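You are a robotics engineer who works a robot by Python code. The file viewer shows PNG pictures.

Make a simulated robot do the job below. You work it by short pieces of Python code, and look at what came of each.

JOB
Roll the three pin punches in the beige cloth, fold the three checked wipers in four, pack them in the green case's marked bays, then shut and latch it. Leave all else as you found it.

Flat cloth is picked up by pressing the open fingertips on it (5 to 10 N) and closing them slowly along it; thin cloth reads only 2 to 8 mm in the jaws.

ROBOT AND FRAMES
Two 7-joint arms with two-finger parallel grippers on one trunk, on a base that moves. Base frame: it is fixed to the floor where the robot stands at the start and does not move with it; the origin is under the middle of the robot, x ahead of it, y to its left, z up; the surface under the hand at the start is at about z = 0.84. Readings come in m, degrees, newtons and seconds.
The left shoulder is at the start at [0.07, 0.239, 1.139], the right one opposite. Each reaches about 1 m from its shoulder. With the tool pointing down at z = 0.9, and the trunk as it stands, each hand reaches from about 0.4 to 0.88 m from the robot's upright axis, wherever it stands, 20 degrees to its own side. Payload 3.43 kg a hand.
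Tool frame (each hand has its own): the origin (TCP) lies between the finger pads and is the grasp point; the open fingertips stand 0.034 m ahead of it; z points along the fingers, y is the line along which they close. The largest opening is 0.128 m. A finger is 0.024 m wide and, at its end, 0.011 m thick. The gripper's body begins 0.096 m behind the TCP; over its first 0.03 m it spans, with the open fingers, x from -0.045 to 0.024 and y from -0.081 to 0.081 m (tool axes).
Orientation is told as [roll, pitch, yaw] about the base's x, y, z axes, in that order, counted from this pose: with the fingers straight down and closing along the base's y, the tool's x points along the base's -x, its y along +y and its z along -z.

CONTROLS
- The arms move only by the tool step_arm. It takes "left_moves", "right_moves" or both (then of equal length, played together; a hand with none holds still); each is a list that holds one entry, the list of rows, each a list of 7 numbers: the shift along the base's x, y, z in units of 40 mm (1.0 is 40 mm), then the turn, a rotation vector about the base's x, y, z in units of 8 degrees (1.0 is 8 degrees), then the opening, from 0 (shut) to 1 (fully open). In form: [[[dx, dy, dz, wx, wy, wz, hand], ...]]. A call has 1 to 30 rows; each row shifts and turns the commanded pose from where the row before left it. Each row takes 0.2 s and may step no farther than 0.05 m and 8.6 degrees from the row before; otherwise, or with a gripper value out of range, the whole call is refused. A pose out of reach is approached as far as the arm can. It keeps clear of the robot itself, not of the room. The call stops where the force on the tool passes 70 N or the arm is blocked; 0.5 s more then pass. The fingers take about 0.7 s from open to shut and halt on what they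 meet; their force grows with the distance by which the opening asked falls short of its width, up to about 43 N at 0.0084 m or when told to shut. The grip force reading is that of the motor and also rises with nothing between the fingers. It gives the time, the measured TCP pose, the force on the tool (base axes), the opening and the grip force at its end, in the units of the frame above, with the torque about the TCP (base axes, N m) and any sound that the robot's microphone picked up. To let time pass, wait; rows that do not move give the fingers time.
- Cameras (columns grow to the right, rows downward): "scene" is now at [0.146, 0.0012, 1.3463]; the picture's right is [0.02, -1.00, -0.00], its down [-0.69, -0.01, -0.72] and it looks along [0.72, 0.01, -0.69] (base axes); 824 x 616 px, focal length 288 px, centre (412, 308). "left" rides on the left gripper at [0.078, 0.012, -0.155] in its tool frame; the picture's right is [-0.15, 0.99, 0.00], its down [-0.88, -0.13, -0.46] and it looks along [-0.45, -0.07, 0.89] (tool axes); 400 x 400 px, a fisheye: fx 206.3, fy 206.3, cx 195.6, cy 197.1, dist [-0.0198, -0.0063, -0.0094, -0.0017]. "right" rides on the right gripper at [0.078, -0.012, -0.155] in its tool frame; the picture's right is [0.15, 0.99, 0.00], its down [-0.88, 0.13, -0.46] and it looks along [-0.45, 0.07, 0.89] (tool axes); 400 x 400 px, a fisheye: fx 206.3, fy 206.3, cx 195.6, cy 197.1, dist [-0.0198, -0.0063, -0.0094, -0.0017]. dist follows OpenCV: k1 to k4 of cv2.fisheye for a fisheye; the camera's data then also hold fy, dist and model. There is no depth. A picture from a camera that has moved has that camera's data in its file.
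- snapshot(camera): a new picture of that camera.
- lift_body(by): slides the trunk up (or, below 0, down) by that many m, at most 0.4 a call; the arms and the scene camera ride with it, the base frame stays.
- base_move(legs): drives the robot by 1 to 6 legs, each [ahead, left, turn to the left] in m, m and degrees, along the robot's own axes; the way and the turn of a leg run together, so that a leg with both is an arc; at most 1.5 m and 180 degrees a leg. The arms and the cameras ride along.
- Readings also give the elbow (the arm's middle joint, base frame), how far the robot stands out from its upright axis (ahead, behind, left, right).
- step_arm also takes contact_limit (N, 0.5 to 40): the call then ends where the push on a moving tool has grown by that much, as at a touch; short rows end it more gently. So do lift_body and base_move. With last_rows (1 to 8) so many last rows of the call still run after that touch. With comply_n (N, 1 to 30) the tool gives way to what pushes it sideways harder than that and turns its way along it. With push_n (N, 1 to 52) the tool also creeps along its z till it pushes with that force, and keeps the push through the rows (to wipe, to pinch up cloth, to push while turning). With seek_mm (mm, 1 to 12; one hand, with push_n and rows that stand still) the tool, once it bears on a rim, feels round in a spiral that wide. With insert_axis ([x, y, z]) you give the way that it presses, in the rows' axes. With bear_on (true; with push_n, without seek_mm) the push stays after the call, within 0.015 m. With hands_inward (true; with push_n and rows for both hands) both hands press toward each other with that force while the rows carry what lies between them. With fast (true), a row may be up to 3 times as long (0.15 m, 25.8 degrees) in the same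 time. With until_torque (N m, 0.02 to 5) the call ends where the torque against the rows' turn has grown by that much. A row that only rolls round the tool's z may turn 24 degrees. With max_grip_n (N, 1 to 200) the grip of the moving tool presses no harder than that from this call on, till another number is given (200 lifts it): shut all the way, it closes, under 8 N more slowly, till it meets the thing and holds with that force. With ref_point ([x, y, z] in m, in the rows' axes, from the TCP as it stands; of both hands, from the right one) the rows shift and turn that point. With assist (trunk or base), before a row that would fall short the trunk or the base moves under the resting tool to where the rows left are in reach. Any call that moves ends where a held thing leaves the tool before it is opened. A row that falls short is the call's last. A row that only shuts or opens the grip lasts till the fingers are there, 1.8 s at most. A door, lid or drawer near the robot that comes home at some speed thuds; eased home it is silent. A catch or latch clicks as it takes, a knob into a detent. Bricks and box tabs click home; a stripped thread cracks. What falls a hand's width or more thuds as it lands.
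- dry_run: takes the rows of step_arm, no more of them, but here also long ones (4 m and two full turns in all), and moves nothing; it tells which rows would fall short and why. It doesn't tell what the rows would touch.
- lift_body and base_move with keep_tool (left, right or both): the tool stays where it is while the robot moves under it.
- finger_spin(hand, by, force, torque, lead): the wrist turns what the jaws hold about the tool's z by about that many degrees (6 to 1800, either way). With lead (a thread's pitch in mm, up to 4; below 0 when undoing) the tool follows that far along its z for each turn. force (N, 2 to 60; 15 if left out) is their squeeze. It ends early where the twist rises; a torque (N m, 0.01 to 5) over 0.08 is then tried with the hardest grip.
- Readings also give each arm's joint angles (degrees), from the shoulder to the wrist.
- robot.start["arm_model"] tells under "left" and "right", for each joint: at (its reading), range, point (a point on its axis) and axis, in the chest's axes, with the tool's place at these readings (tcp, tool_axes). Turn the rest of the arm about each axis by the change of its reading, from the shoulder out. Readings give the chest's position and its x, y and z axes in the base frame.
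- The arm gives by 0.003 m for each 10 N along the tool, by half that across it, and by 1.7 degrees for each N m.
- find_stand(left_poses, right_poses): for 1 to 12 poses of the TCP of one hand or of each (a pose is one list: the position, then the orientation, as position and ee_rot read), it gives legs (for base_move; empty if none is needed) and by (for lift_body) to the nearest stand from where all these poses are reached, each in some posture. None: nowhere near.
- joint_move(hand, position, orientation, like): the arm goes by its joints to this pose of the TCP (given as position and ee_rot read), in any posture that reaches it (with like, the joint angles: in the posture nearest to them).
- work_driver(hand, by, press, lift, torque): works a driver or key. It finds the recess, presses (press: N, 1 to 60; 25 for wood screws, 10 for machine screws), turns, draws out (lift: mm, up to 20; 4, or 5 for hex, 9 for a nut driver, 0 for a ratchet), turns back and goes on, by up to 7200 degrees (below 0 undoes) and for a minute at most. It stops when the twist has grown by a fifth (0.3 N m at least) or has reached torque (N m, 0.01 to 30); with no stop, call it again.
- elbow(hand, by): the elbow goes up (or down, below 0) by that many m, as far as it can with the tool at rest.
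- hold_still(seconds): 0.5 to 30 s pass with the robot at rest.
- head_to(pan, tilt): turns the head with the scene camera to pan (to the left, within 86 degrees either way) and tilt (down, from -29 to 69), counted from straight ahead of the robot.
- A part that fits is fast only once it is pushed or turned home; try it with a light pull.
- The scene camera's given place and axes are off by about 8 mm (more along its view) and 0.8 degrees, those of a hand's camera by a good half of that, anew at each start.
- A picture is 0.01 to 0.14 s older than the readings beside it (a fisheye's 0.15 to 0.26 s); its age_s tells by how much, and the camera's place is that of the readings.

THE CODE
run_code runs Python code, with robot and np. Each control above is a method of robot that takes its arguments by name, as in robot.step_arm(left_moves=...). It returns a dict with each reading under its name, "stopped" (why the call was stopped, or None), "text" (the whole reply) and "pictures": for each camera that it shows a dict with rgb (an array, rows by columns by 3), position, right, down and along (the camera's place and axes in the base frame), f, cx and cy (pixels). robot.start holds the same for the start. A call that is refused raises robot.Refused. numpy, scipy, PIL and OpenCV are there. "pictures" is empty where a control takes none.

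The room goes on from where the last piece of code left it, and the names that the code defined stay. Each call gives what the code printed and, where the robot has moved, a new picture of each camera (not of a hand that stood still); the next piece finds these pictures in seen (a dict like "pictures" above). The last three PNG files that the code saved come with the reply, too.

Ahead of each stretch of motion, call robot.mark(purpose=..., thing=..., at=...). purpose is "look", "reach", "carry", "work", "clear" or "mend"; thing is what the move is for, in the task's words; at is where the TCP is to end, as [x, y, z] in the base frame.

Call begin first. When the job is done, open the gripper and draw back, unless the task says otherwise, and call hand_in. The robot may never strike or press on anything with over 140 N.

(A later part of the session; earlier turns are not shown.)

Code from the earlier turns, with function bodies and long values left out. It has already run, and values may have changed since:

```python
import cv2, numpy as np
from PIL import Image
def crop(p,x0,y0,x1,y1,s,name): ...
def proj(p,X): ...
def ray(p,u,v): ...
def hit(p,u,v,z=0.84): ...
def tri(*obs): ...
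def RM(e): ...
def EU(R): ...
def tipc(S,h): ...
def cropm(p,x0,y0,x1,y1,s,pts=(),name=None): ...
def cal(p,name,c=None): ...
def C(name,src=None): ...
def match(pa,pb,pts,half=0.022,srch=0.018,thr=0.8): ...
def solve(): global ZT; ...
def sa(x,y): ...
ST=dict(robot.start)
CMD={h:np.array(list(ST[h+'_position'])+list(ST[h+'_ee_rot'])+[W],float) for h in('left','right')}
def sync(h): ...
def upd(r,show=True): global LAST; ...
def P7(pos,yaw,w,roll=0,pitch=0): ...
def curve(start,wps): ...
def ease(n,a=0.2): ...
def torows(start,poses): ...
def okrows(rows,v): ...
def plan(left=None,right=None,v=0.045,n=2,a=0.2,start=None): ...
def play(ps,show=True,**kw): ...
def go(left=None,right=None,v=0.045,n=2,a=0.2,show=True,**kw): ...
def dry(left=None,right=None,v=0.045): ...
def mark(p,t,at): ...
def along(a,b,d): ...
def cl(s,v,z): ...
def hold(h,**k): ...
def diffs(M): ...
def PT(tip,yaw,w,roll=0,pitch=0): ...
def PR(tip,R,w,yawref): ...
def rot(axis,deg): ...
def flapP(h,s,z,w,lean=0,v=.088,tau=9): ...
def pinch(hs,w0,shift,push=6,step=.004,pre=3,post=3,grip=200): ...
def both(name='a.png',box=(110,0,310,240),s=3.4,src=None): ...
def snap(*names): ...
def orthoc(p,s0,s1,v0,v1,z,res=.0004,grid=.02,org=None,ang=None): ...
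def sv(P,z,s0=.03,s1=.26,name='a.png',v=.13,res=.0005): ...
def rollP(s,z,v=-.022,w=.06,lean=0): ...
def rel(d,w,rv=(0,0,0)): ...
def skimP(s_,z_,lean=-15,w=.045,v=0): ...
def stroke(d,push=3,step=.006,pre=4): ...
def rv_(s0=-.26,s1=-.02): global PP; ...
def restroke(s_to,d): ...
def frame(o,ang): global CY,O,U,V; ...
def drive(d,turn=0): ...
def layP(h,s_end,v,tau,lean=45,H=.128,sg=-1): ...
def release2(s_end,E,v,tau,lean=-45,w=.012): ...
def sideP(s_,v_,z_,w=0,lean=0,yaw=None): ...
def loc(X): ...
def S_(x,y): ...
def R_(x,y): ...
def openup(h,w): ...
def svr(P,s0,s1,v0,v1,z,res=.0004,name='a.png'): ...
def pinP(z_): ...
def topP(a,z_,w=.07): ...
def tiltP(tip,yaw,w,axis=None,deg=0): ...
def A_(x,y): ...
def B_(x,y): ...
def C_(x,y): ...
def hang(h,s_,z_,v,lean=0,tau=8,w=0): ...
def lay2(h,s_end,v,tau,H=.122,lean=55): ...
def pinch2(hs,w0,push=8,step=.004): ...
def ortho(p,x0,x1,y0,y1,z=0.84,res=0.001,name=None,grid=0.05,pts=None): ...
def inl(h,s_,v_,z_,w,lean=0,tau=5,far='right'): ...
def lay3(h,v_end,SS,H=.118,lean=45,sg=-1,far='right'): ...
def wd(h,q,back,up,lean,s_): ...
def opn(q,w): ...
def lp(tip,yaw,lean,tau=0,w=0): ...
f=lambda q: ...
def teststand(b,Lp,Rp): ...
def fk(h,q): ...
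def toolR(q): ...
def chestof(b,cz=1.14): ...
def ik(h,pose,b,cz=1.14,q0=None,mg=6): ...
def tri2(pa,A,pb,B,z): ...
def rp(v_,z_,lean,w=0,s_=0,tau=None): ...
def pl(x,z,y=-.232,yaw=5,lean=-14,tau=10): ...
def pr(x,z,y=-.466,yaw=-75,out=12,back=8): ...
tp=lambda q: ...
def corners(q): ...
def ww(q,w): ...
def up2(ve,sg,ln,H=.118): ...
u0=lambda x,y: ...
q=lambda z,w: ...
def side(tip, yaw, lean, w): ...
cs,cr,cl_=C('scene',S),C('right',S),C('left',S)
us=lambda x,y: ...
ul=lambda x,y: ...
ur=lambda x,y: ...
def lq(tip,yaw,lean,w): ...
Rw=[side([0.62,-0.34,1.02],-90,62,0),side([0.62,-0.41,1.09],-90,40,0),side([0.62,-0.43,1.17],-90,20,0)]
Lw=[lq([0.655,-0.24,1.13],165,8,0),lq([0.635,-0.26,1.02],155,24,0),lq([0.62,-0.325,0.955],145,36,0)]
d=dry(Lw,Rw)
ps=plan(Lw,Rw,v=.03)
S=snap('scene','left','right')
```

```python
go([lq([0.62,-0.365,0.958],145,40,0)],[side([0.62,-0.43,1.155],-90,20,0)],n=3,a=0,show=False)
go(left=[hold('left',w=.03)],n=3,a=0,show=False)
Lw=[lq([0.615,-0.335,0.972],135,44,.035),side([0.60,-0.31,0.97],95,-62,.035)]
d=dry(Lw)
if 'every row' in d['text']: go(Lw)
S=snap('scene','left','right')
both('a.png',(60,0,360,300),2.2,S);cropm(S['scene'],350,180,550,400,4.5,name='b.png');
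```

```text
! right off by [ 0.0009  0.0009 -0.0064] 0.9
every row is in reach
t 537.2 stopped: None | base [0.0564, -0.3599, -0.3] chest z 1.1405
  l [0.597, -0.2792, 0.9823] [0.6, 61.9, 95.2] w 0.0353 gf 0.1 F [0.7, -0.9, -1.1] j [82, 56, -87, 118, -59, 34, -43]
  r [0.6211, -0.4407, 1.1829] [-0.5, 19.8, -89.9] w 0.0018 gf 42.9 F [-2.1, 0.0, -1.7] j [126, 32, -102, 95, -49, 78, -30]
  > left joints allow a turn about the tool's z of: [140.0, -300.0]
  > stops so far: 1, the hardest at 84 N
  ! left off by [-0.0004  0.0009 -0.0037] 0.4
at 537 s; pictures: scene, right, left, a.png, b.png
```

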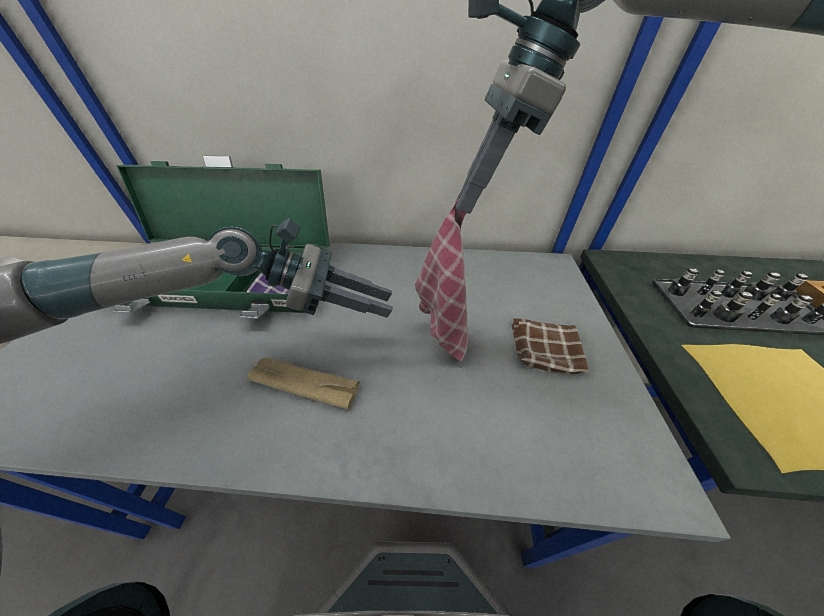

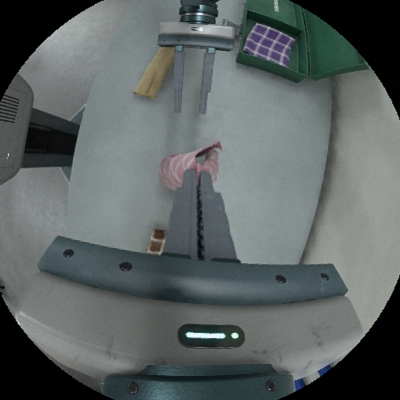

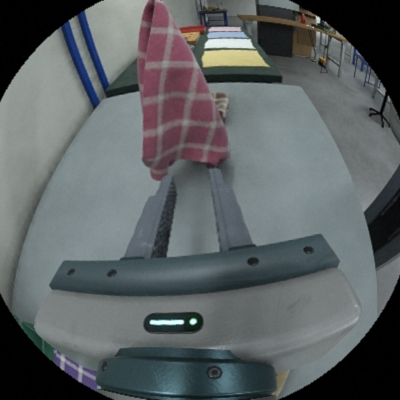

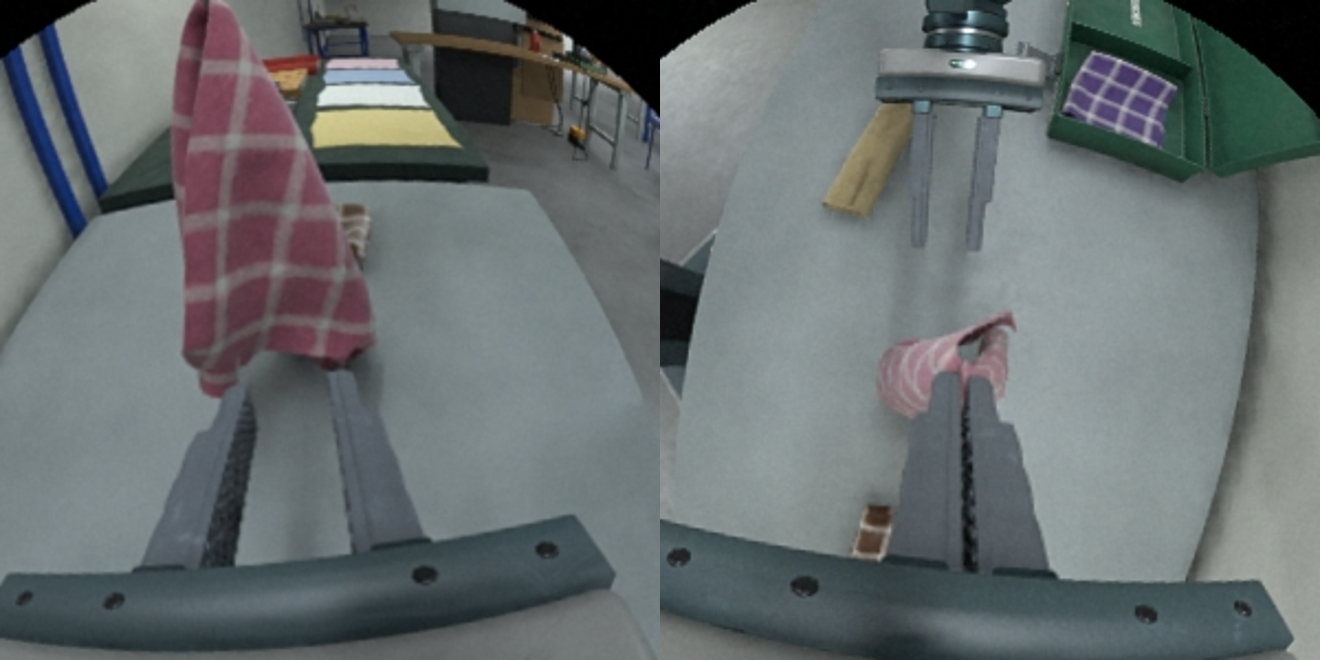

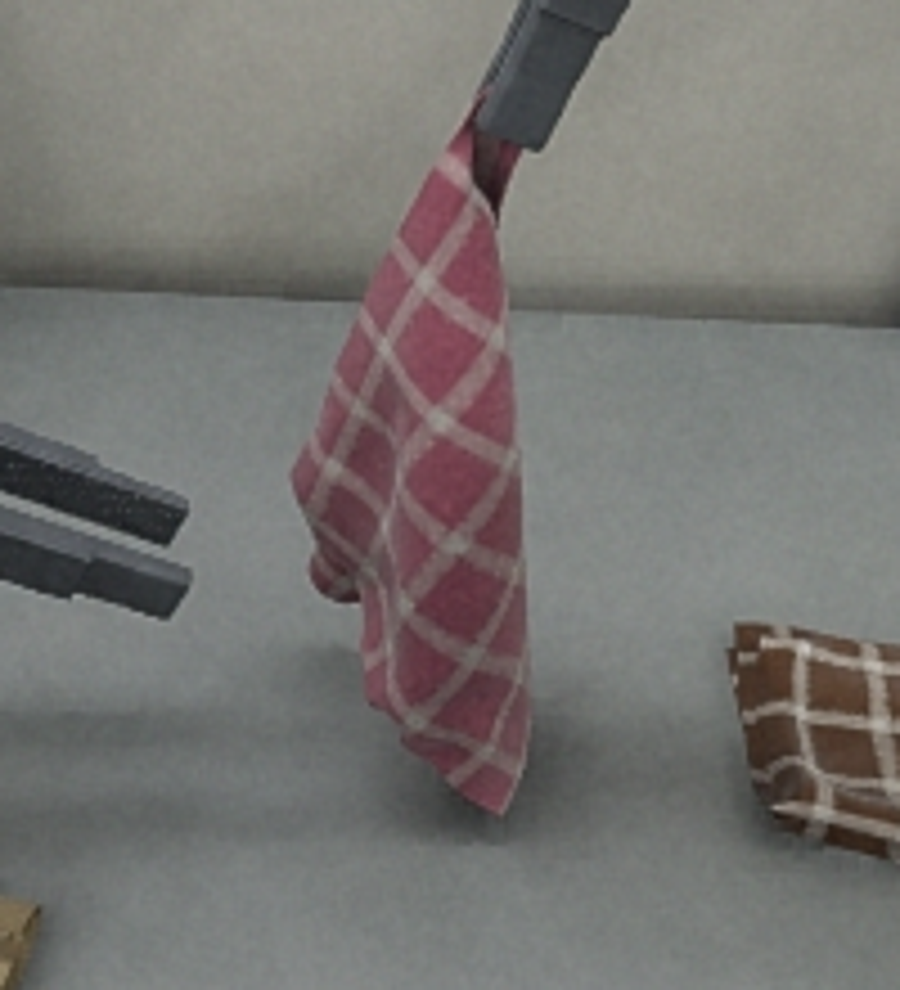

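```python
Image.fromarray(np.hstack([cropm(S['left'],125,110,245,200,7),cropm(S['scene'],402,265,472,345,630/80),cropm(S['right'],155,125,235,205,630/80)])).save('a.png')
cs,cr,cl_=C('scene',S),C('right',S),C('left',S)
us=lambda x,y:(350+x/4.5-.5,180+y/4.5-.5);ul=lambda x,y:(60+x/2.2-.5,y/2.2-.5);ur=lambda x,y:(60+(x-660)/2.2-.5,y/2.2-.5)
print(tri((cs,*us(345,602)),(cl_,*ul(215,397))))
print(tri((cs,*us(292,478)),(cl_,*ul(185,350)),(cr,*ur(1010,313))))
print(tri((cs,*us(500,815)),(cl_,*ul(372,345))))
```

```text
(array([ 0.66984189, -0.38862732,  0.87495576]), [0.004663318634179664, 0.004663318634179731])
(array([ 0.66324415, -0.35795152,  0.95906749]), [0.0008046446580082206, 0.0006621896423136725, 0.0005431782912761713])
(array([ 0.54930851, -0.45694135,  0.85197689]), [0.0013833317921990863, 0.0013833317921991928])
at 537 s; pictures: none, as the robot has not moved
```

View /tmp/a.png

```text
The path /tmp/a.png does not exist. Please provide a valid path.
```

```python
ims=[cropm(S['left'],125,110,245,200,7),cropm(S['scene'],402,265,472,345,8)[:630],cropm(S['right'],155,125,235,205,8)[:630]]
Image.fromarray(np.hstack(ims)).save('c1.png')
```

```text
at 537 s; pictures: none, as the robot has not moved
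```

```python
Image.fromarray(ims[0]).save('c1.png');Image.fromarray(np.hstack(ims[1:])).save('c2.png')
```

```text
at 537 s; pictures: c1.png, c2.png
```

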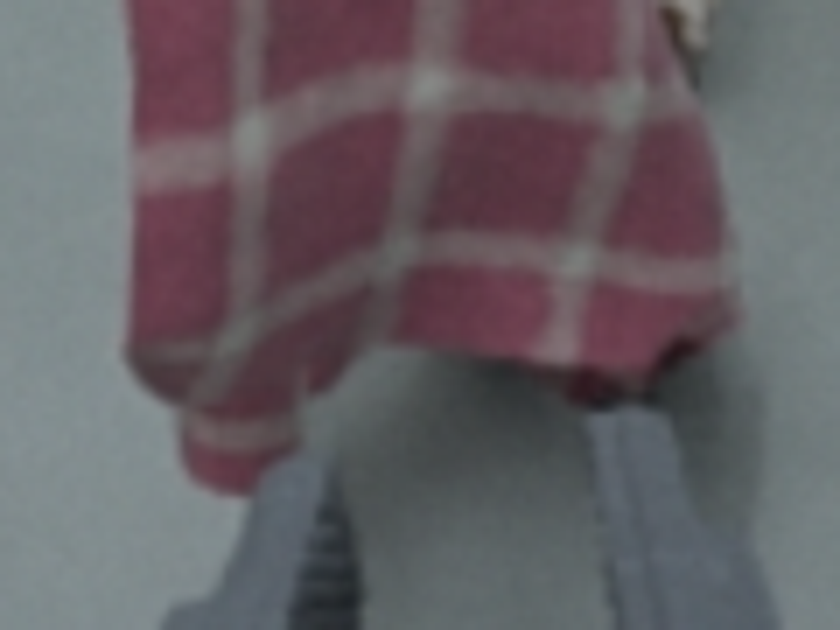

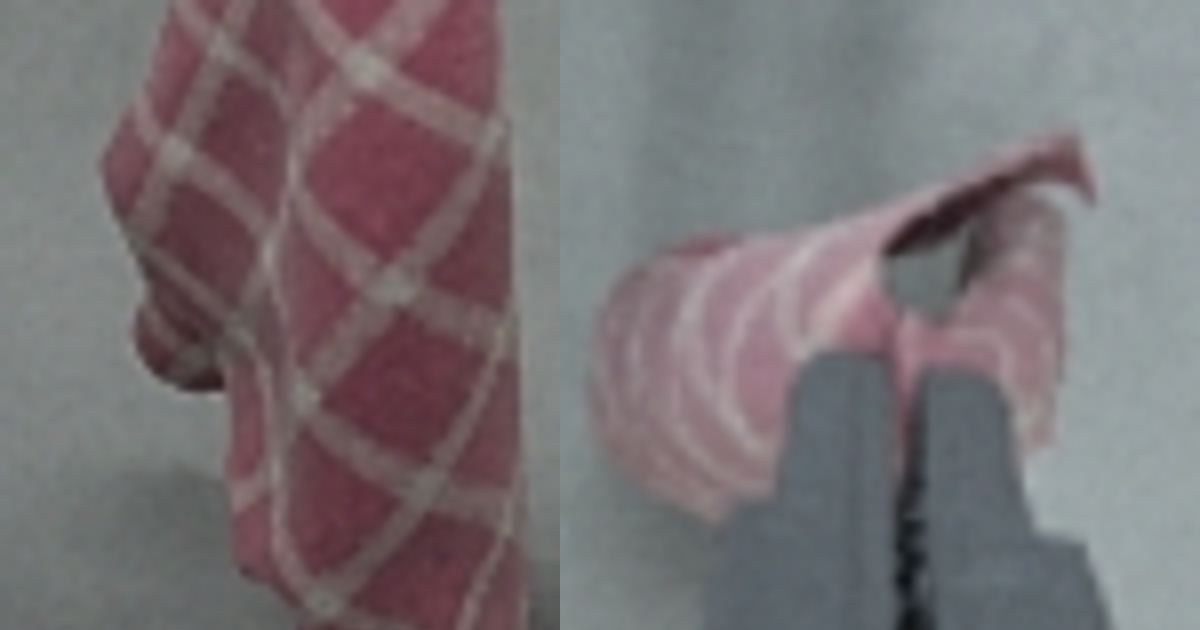

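```python
print(tri((cs,402+155/8-.5,265+298/8-.5),(cr,155+(1095-560)/8-.5,125+205/8-.5)))
print(tri((cs,402+175/8-.5,265+157/8-.5),(cl_,125+250/7-.5,110+140/7-.5)),tri((cs,402+275/8-.5,265+235/8-.5),(cl_,125+430/7-.5,110+85/7-.5)))
def rq(tip,dyaw,lean,w=0): return PR(tip,rot([0,0,1],dyaw)@rot([1,0,0],lean)@RM([0,0,-90]),w,-90+dyaw)
Rw=[rq([0.65,-0.43,1.195],35,20),rq([0.68,-0.43,1.215],72,20)]
Lw=[side([0.605,-0.305,1.0],90,-72,.03)]
d=dry(Lw,Rw)
if 'every row' in d['text']:
    mark('mend','pink checked wiper',[0.61,-0.35,1.01]);go(Lw,Rw,v=.03,a=.35)
S=snap('scene','left','right')
both('a.png',(100,40,320,240),3,S);cropm(S['scene'],370,200,500,340,7,name='b.png');
```

```text
(array([ 0.67981787, -0.36966985,  0.89783685]), [0.004021206325596317, 0.0040212063255962325])
(array([ 0.63614552, -0.37618542,  0.98633647]), [0.001369386987900872, 0.0013693869879011636]) (array([ 0.60897486, -0.39882806,  0.98085318]), [0.0016805360725889857, 0.001680536072588985])
every row is in reach
t 542.9 stopped: None | base [0.0564, -0.3599, -0.3] chest z 1.1403
  l [0.6052, -0.2727, 1.0068] [0.9, 72.1, 90.5] w 0.0292 gf 0.1 F [0.3, -0.1, -2.4] j [72, 55, -76, 112, -43, 40, -61]
  r [0.6921, -0.4343, 1.2429] [-0.5, 19.5, -18.1] w 0.0018 gf 43.0 F [-1.8, -0.8, -0.8] j [124, 7, -112, 44, -38, 114, -122]
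  > left joints allow a turn about the tool's z of: [130.0, -300.0]
  > right joints allow a turn about the tool's z of: [310.0, -50.0]
  > stops so far: 1, the hardest at 84 N
  ! left off by [ 0.0002 -0.     -0.0037] 0.5
  ! right off by [ 0.001  -0.0007 -0.004 ] 0.7
at 543 s; pictures: scene, right, left, a.png, b.png
```

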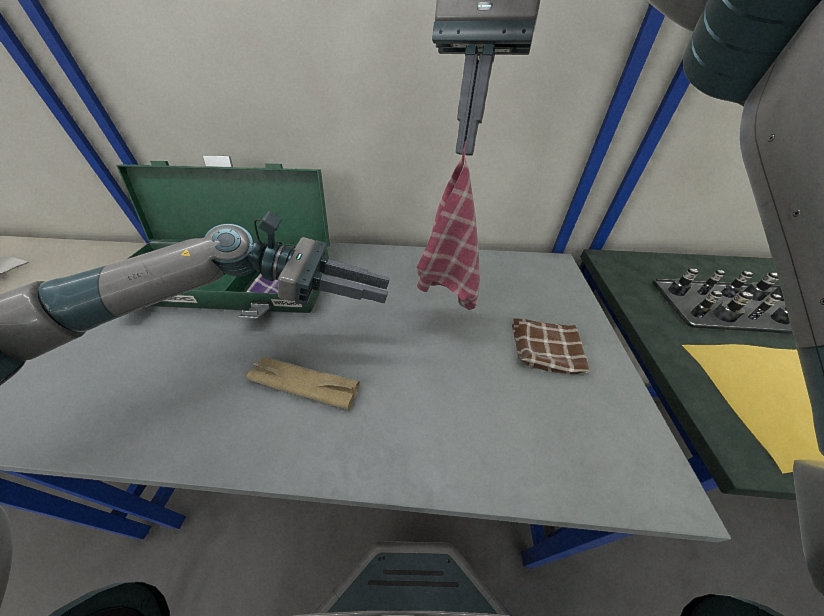

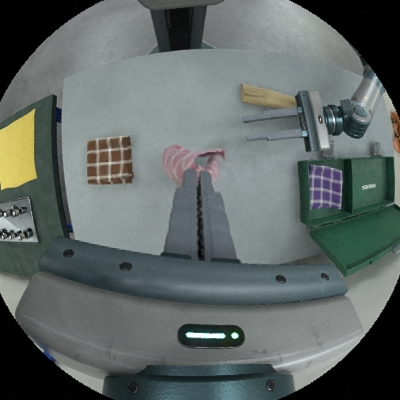

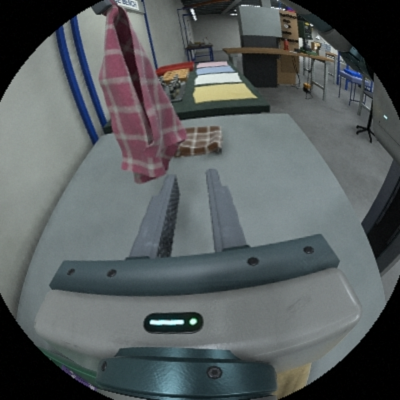

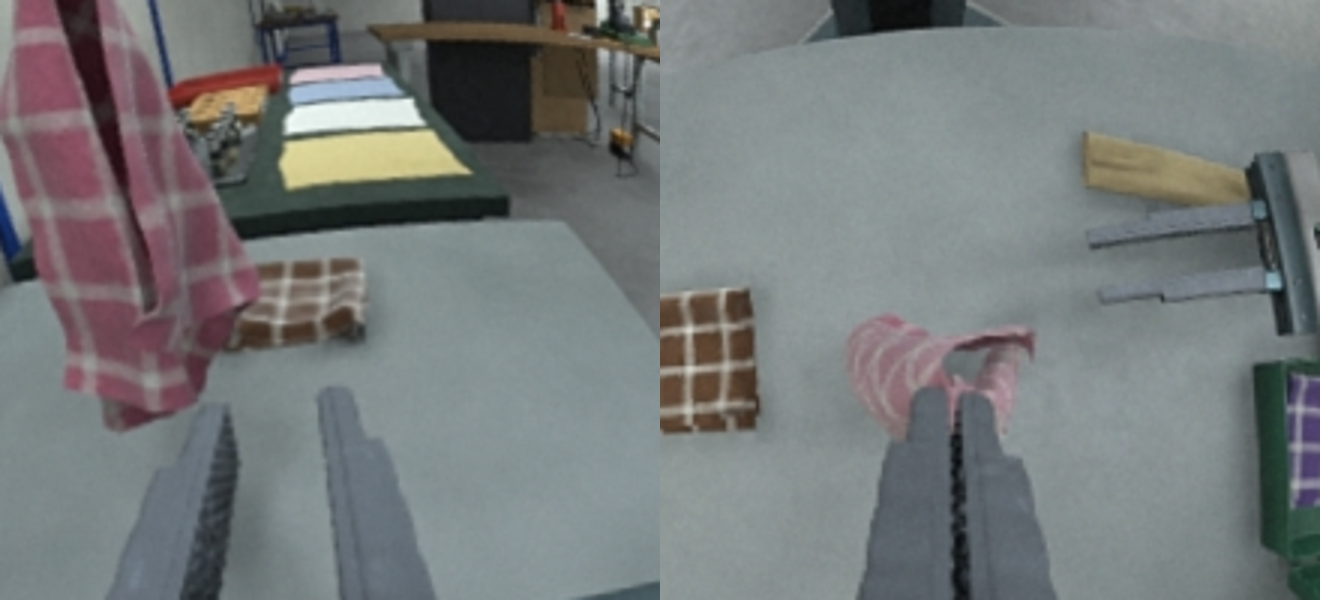

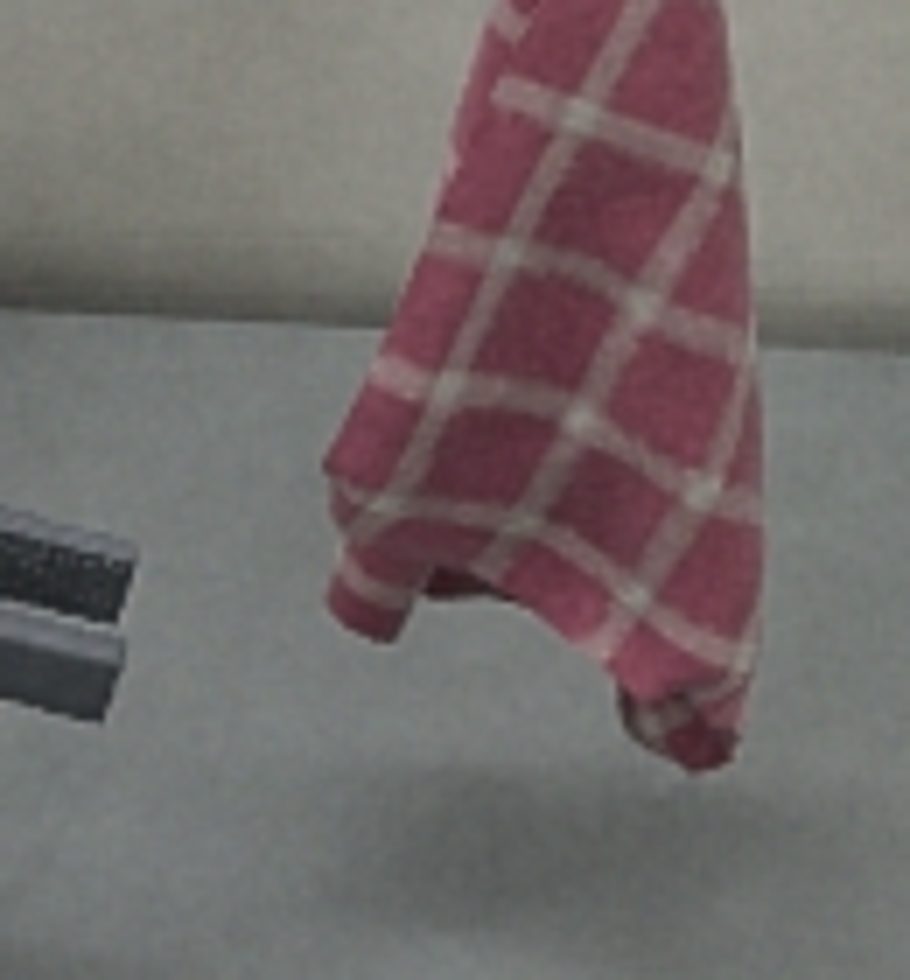

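```python
cs,cr,cl_=C('scene',S),C('right',S),C('left',S)
us=lambda x,y:(370+x/7-.5,200+y/7-.5);ul=lambda x,y:(100+x/3-.5,40+y/3-.5);ur=lambda x,y:(100+(x-660)/3-.5,40+y/3-.5)
print('P1',tri((cs,*us(325,465)),(cl_,*ul(157,318)),(cr,*ur(1032,330))))
print('T',tri((cl_,*ul(135,310)),(cr,*ur(1032,360))))
print('x6',tri((cs,*us(445,392)),(cl_,*ul(172,278))))
print('x7',tri((cs,*us(383,508)),(cl_,*ul(183,345))))
print('lobe corner',tri((cs,*us(385,640)),(cl_,*ul(122,432))),tri((cs,*us(330,595)),(cl_,*ul(195,400))))
Image.fromarray(np.hstack([cropm(S['left'],112,100,192,190,9),cropm(S['right'],185,130,245,190,13.5)])).save('a.png')
```

```text
P1 (array([ 0.64690845, -0.36008142,  1.01804682]), [0.002211245771278251, 0.0027693621047908995, 0.0033768874442015756])
T (array([ 0.66091393, -0.36570699,  1.01801259]), [0.0023478360848254373, 0.002347836084825706])
x6 (array([ 0.65062717, -0.38942432,  1.02903413]), [0.011528111497615153, 0.011528111497615564])
x7 (array([ 0.64817156, -0.37456494,  0.99803792]), [0.006162817000248202, 0.006162817000248216])
lobe corner (array([ 0.68717086, -0.38323106,  0.93382911]), [0.008545050392164898, 0.008545050392165188]) (array([ 0.64491756, -0.36110951,  0.97354929]), [0.0022889338374388855, 0.00228893383743874])
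at 543 s; pictures: a.png
```

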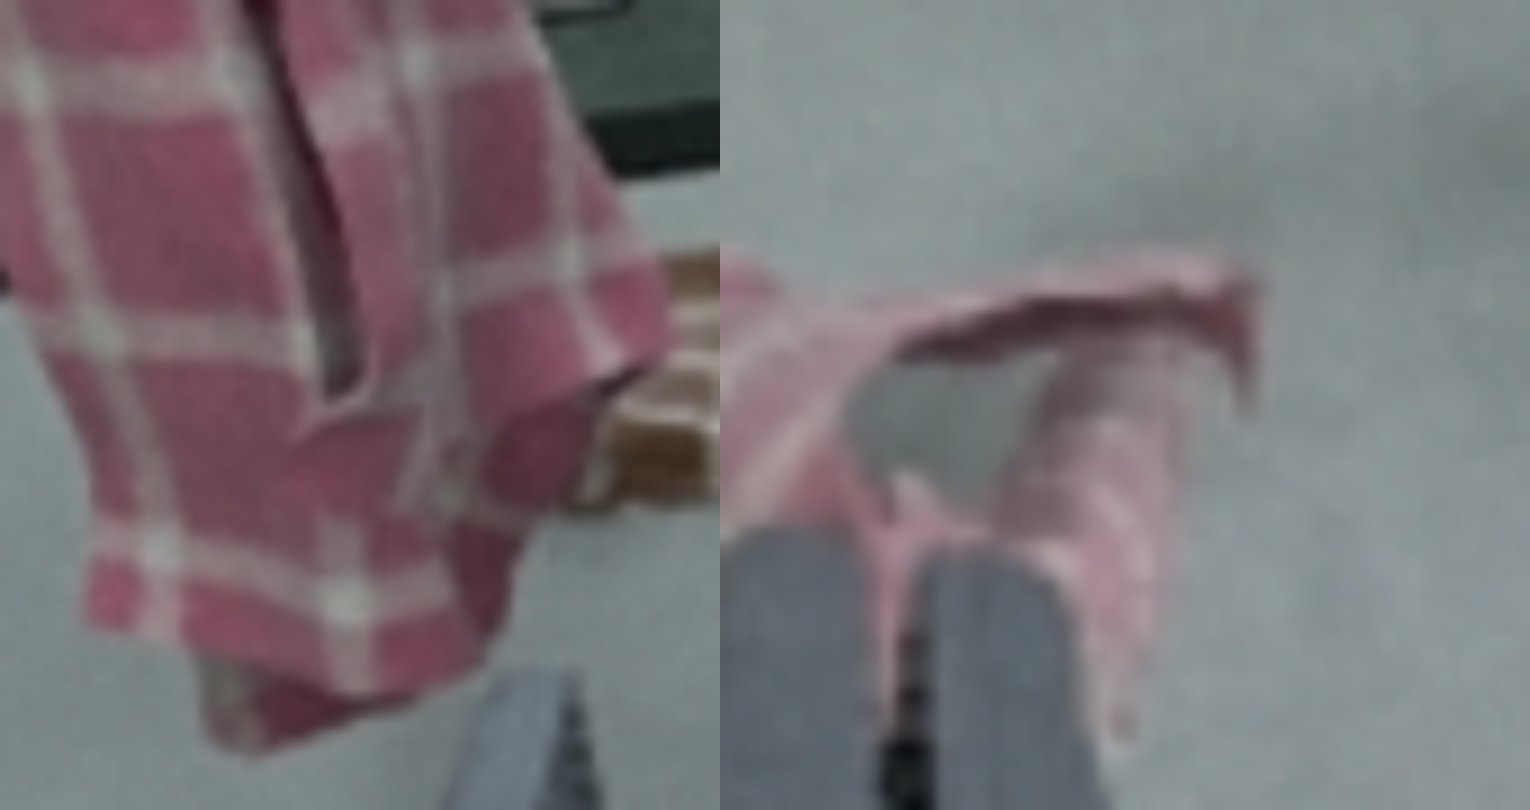

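```python
def lr(tip,lean,roll,w):
    R=rot([1,0,0],-lean)@RM([0,0,90]);R=R@rot([0,0,1],roll);return PR(tip,R,w,90)
for r_ in(45,-45): print(r_,np.round(RM(lr([0,0,0],78,r_,0)[3:6])[:,1],2))
rl=45 if RM(lr([0,0,0],78,45,0)[3:6])[2,1]<0 else -45
Lw=[lr([0.64,-0.325,1.018],76,rl*.7,.028),lr([0.656,-0.35,1.02],78,rl,.027),lr([0.656,-0.374,1.018],78,rl,.027)]
d=dry(Lw)
if 'every row' in d['text']:
    go(Lw,v=.02,a=.3)
    S=snap('scene','left','right')
    Image.fromarray(np.hstack([cropm(S['left'],140,110,250,220,640/110),cropm(S['scene'],385,235,455,305,640/70),cropm(S['right'],190,120,260,190,640/70)])).save('a.png')
```

```text
45 [-0.71  0.15 -0.69]
-45 [-0.71 -0.15  0.69]
every row is in reach
t 547.1 stopped: None | base [0.0564, -0.3599, -0.3] chest z 1.1403
  l [0.6563, -0.3407, 1.0212] [-73.1, 44.0, 11.6] w 0.0263 gf 0.0 F [1.3, -1.0, -2.7] j [65, 42, -64, 103, -50, 42, -102]
  r [0.692, -0.4341, 1.243] [-0.5, 19.5, -18.1] w 0.0018 gf 43.3 F [-1.8, -0.8, -0.9] j [124, 7, -112, 45, -38, 114, -121]
  > left joints allow a turn about the tool's z of: [80.0, -350.0]
  > stops so far: 1, the hardest at 84 N
  ! left off by [ 0.0003  0.     -0.0039] 0.4
at 547 s; pictures: scene, left, a.png
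```

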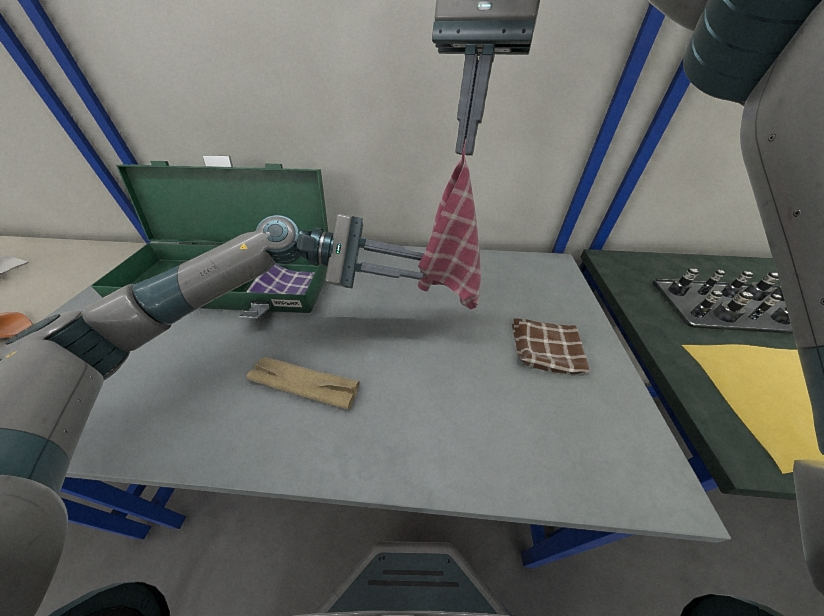

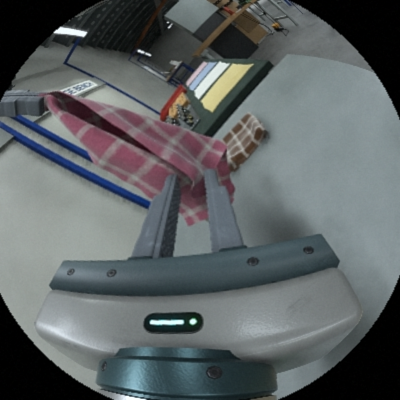

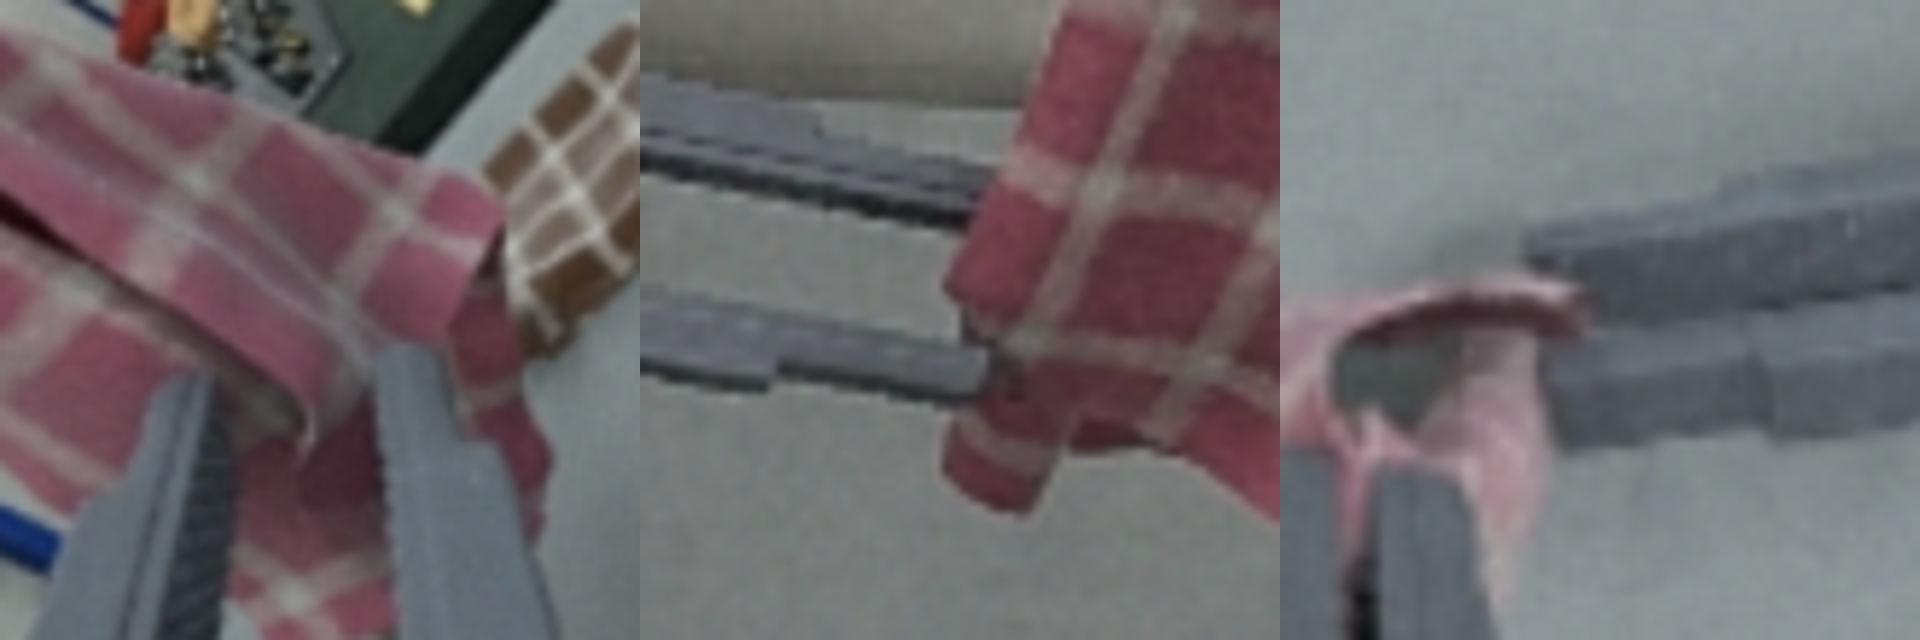

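```python
go(left=[lr([0.656,-0.377,1.018],78,rl,0)],n=4,a=0,show=False);go(left=[hold('left')],n=2,a=0)
frame((0.56,-0.35),0)
def hang(h,s_,z_,v,lean=0,tau=8,w=0): return flapP(h,s_,z_,w,lean,v=v,tau=tau)
Lw=[lr([0.645,-0.34,1.03],68,rl*.6,0),lr([0.61,-0.265,1.09],35,rl*.15,0),hang('left',0,1.14,.122,-8)]
Rw=[rq([0.67,-0.44,1.20],60,19),rq([0.62,-0.46,1.17],25,13),hang('right',0,1.14,.122,-8)]
d=dry(Lw,Rw)
ps=plan(Lw,Rw,v=.03);print(np.round([np.linalg.norm(tp(a)-tp(b)) for a,b in zip(ps['left'],ps['right'])],3))
if 'every row' in d['text'] and ST['left_grip_width']>.0004:
    mark('mend','pink checked wiper',Lw[-1]);play(ps)
S=snap('scene','left','right')
both('a.png',(60,0,360,300),2.2,S);cropm(S['scene'],280,140,560,400,3.5,name='b.png');
```

```text
! left off by [-0.0001 -0.0003 -0.0038] 0.3
t 550.6 stopped: None | base [0.0564, -0.3599, -0.3] chest z 1.1403
  l [0.6556, -0.3439, 1.0212] [-72.8, 43.7, 11.9] w 0.0083 gf 42.7 F [1.1, -0.3, -2.6] j [66, 42, -64, 103, -50, 42, -101]
  r [0.6921, -0.4343, 1.243] [-0.5, 19.5, -18.1] w 0.0018 gf 43.2 F [-1.8, -0.8, -1.0] j [124, 7, -112, 45, -38, 114, -122]
  > left joints allow a turn about the tool's z of: [80.0, -350.0]
  > stops so far: 1, the hardest at 84 N
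  ! left off by [-0.0004 -0.0002 -0.0039] 0.4
every row is in reach
[0.204 0.202 0.199 0.196 0.194 0.194 0.194 0.195 0.197 0.2   0.203 0.208
 0.214 0.222 0.231 0.239 0.244]
t 555.3 stopped: None | base [0.0564, -0.3599, -0.3] chest z 1.1409
  l [0.5553, -0.2239, 1.1697] [-7.7, 7.8, 89.1] w 0.0083 gf 42.5 F [0.9, -1.7, -0.3] j [125, 39, -92, 114, -63, 88, -14]
  r [0.5568, -0.477, 1.1691] [7.7, 7.8, -88.7] w 0.0018 gf 43.0 F [-1.1, 0.6, -0.9] j [146, 30, -122, 112, -48, 67, -28]
  > left joints allow a turn about the tool's z of: [160.0, -220.0]
  > right joints allow a turn about the tool's z of: [220.0, -160.0]
  > stops so far: 1, the hardest at 84 N
  ! left off by [-0.     -0.0006 -0.0036] 0.4
  ! right off by [ 0.0015 -0.0003 -0.0042] 0.5
at 555 s; pictures: scene, right, left, a.png, b.png
```

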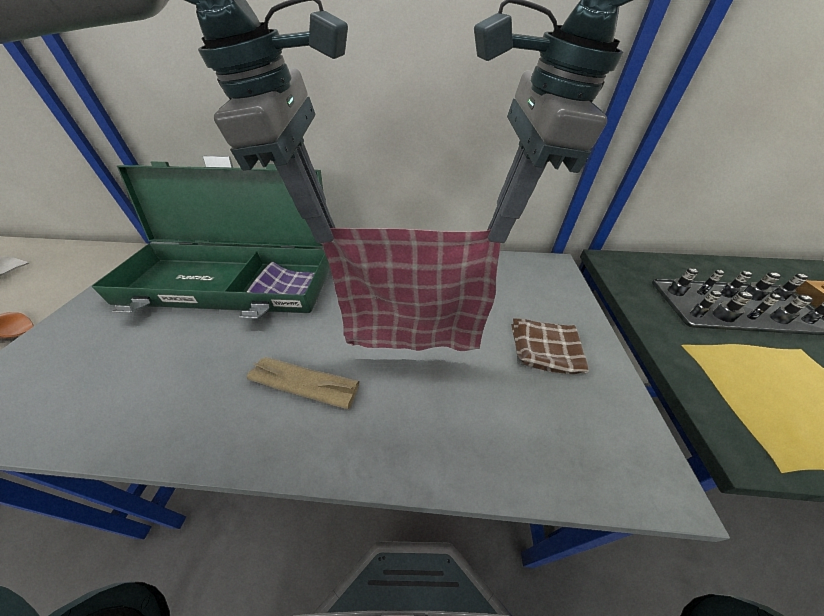

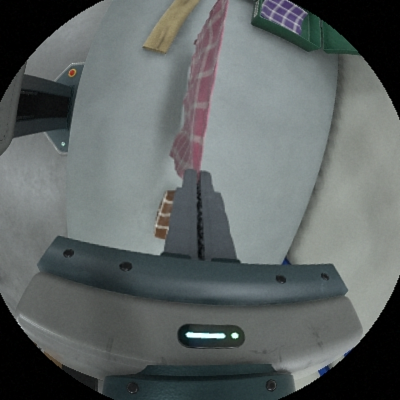

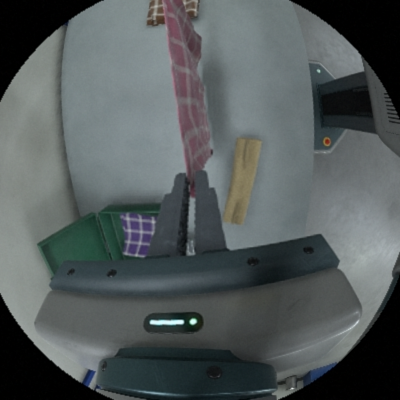

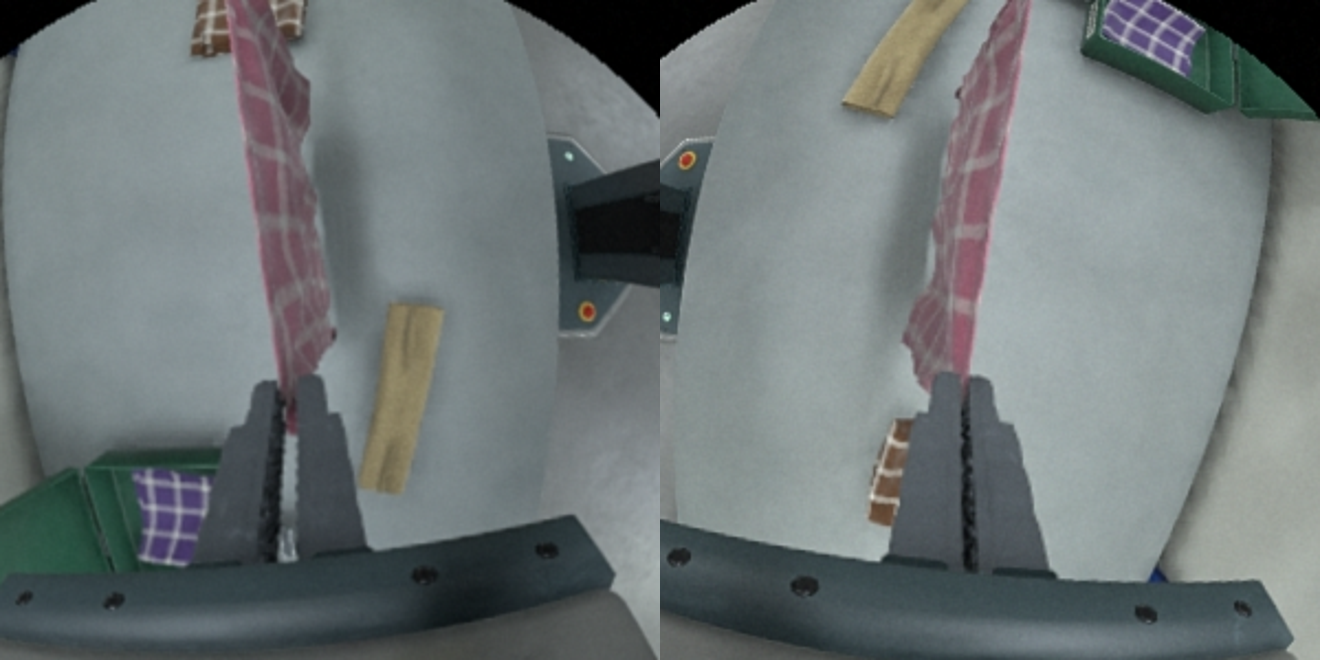

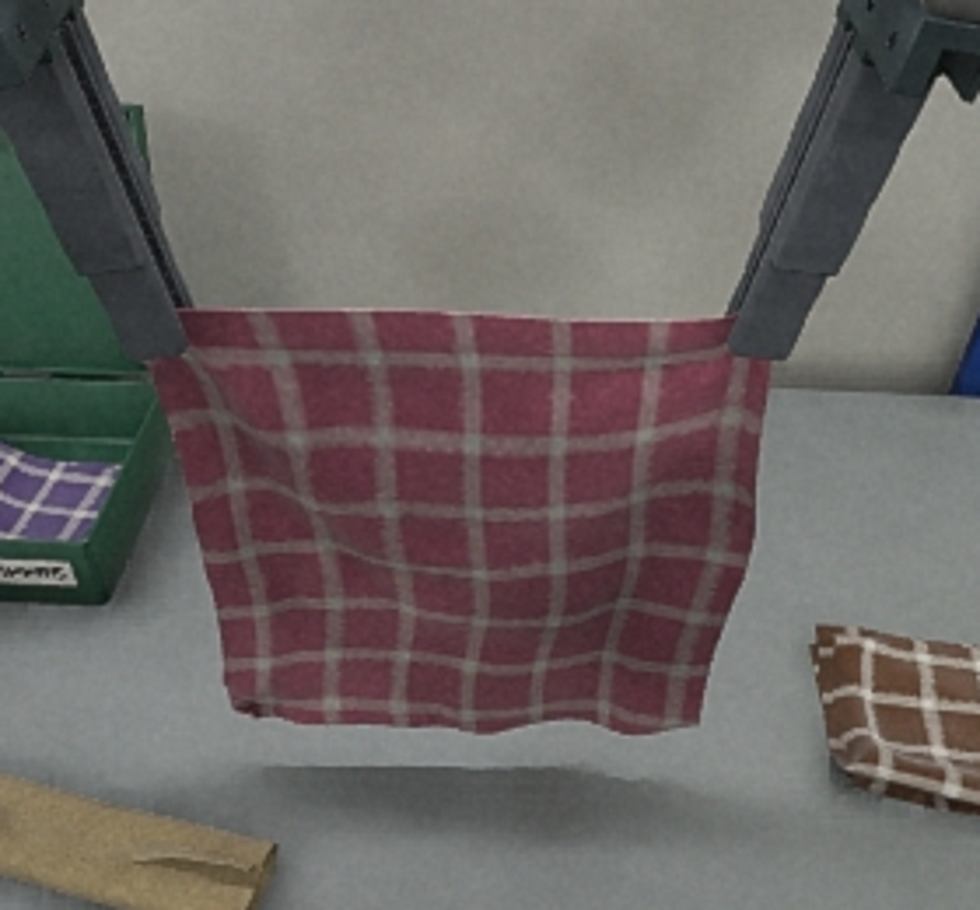

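```python
frame((0.56,-0.362),0)
pts=[(-.025,.28,-12),(-.018,.256,-12),(.015,.232,-11),(.06,.20,-9),(.135,.135,-5),(.22,.06,1),(.263,.022,5),(.282,.0085,7)]
wp={h:[hang(h,s_,.84+h_,.1235,l_) for s_,h_,l_ in pts] for h in CMD}
d=dry(**wp)
if 'every row' in d['text']:
    mark('mend','pink checked wiper',wp['right'][-1])
    go(**wp,v=.024)
    S=snap('scene','left','right');cropm(S['scene'],320,230,520,390,5,name='b.png')
    Image.fromarray(np.hstack([ortho(C(n,S),0.53,0.90,-0.55,-0.18,z=.842,res=0.0007) for n in('scene','left','right')])).save('c.png')
```

```text
every row is in reach
t 562.6 stopped: None | base [0.0564, -0.3599, -0.3] chest z 1.1397
  l [0.8465, -0.2336, 0.8776] [7.3, 8.0, 91.0] w 0.0083 gf 43.1 F [-0.1, -2.5, -0.3] j [91, 9, -100, 34, -71, 88, -65]
  r [0.8491, -0.4895, 0.8793] [-7.5, 8.0, -90.7] w 0.0018 gf 42.7 F [-1.8, 0.7, 2.5] j [94, 5, -120, 29, -52, 84, -71]
  > left joints allow a turn about the tool's z of: [100.0, -240.0]
  > right joints allow a turn about the tool's z of: [250.0, -100.0]
  > stops so far: 1, the hardest at 84 N
  ! left off by [ 0.0004  0.0002 -0.0043] 0.2
  ! right off by [ 0.003   0.0007 -0.0026] 0.6
at 563 s; pictures: scene, right, left, b.png, c.png
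```

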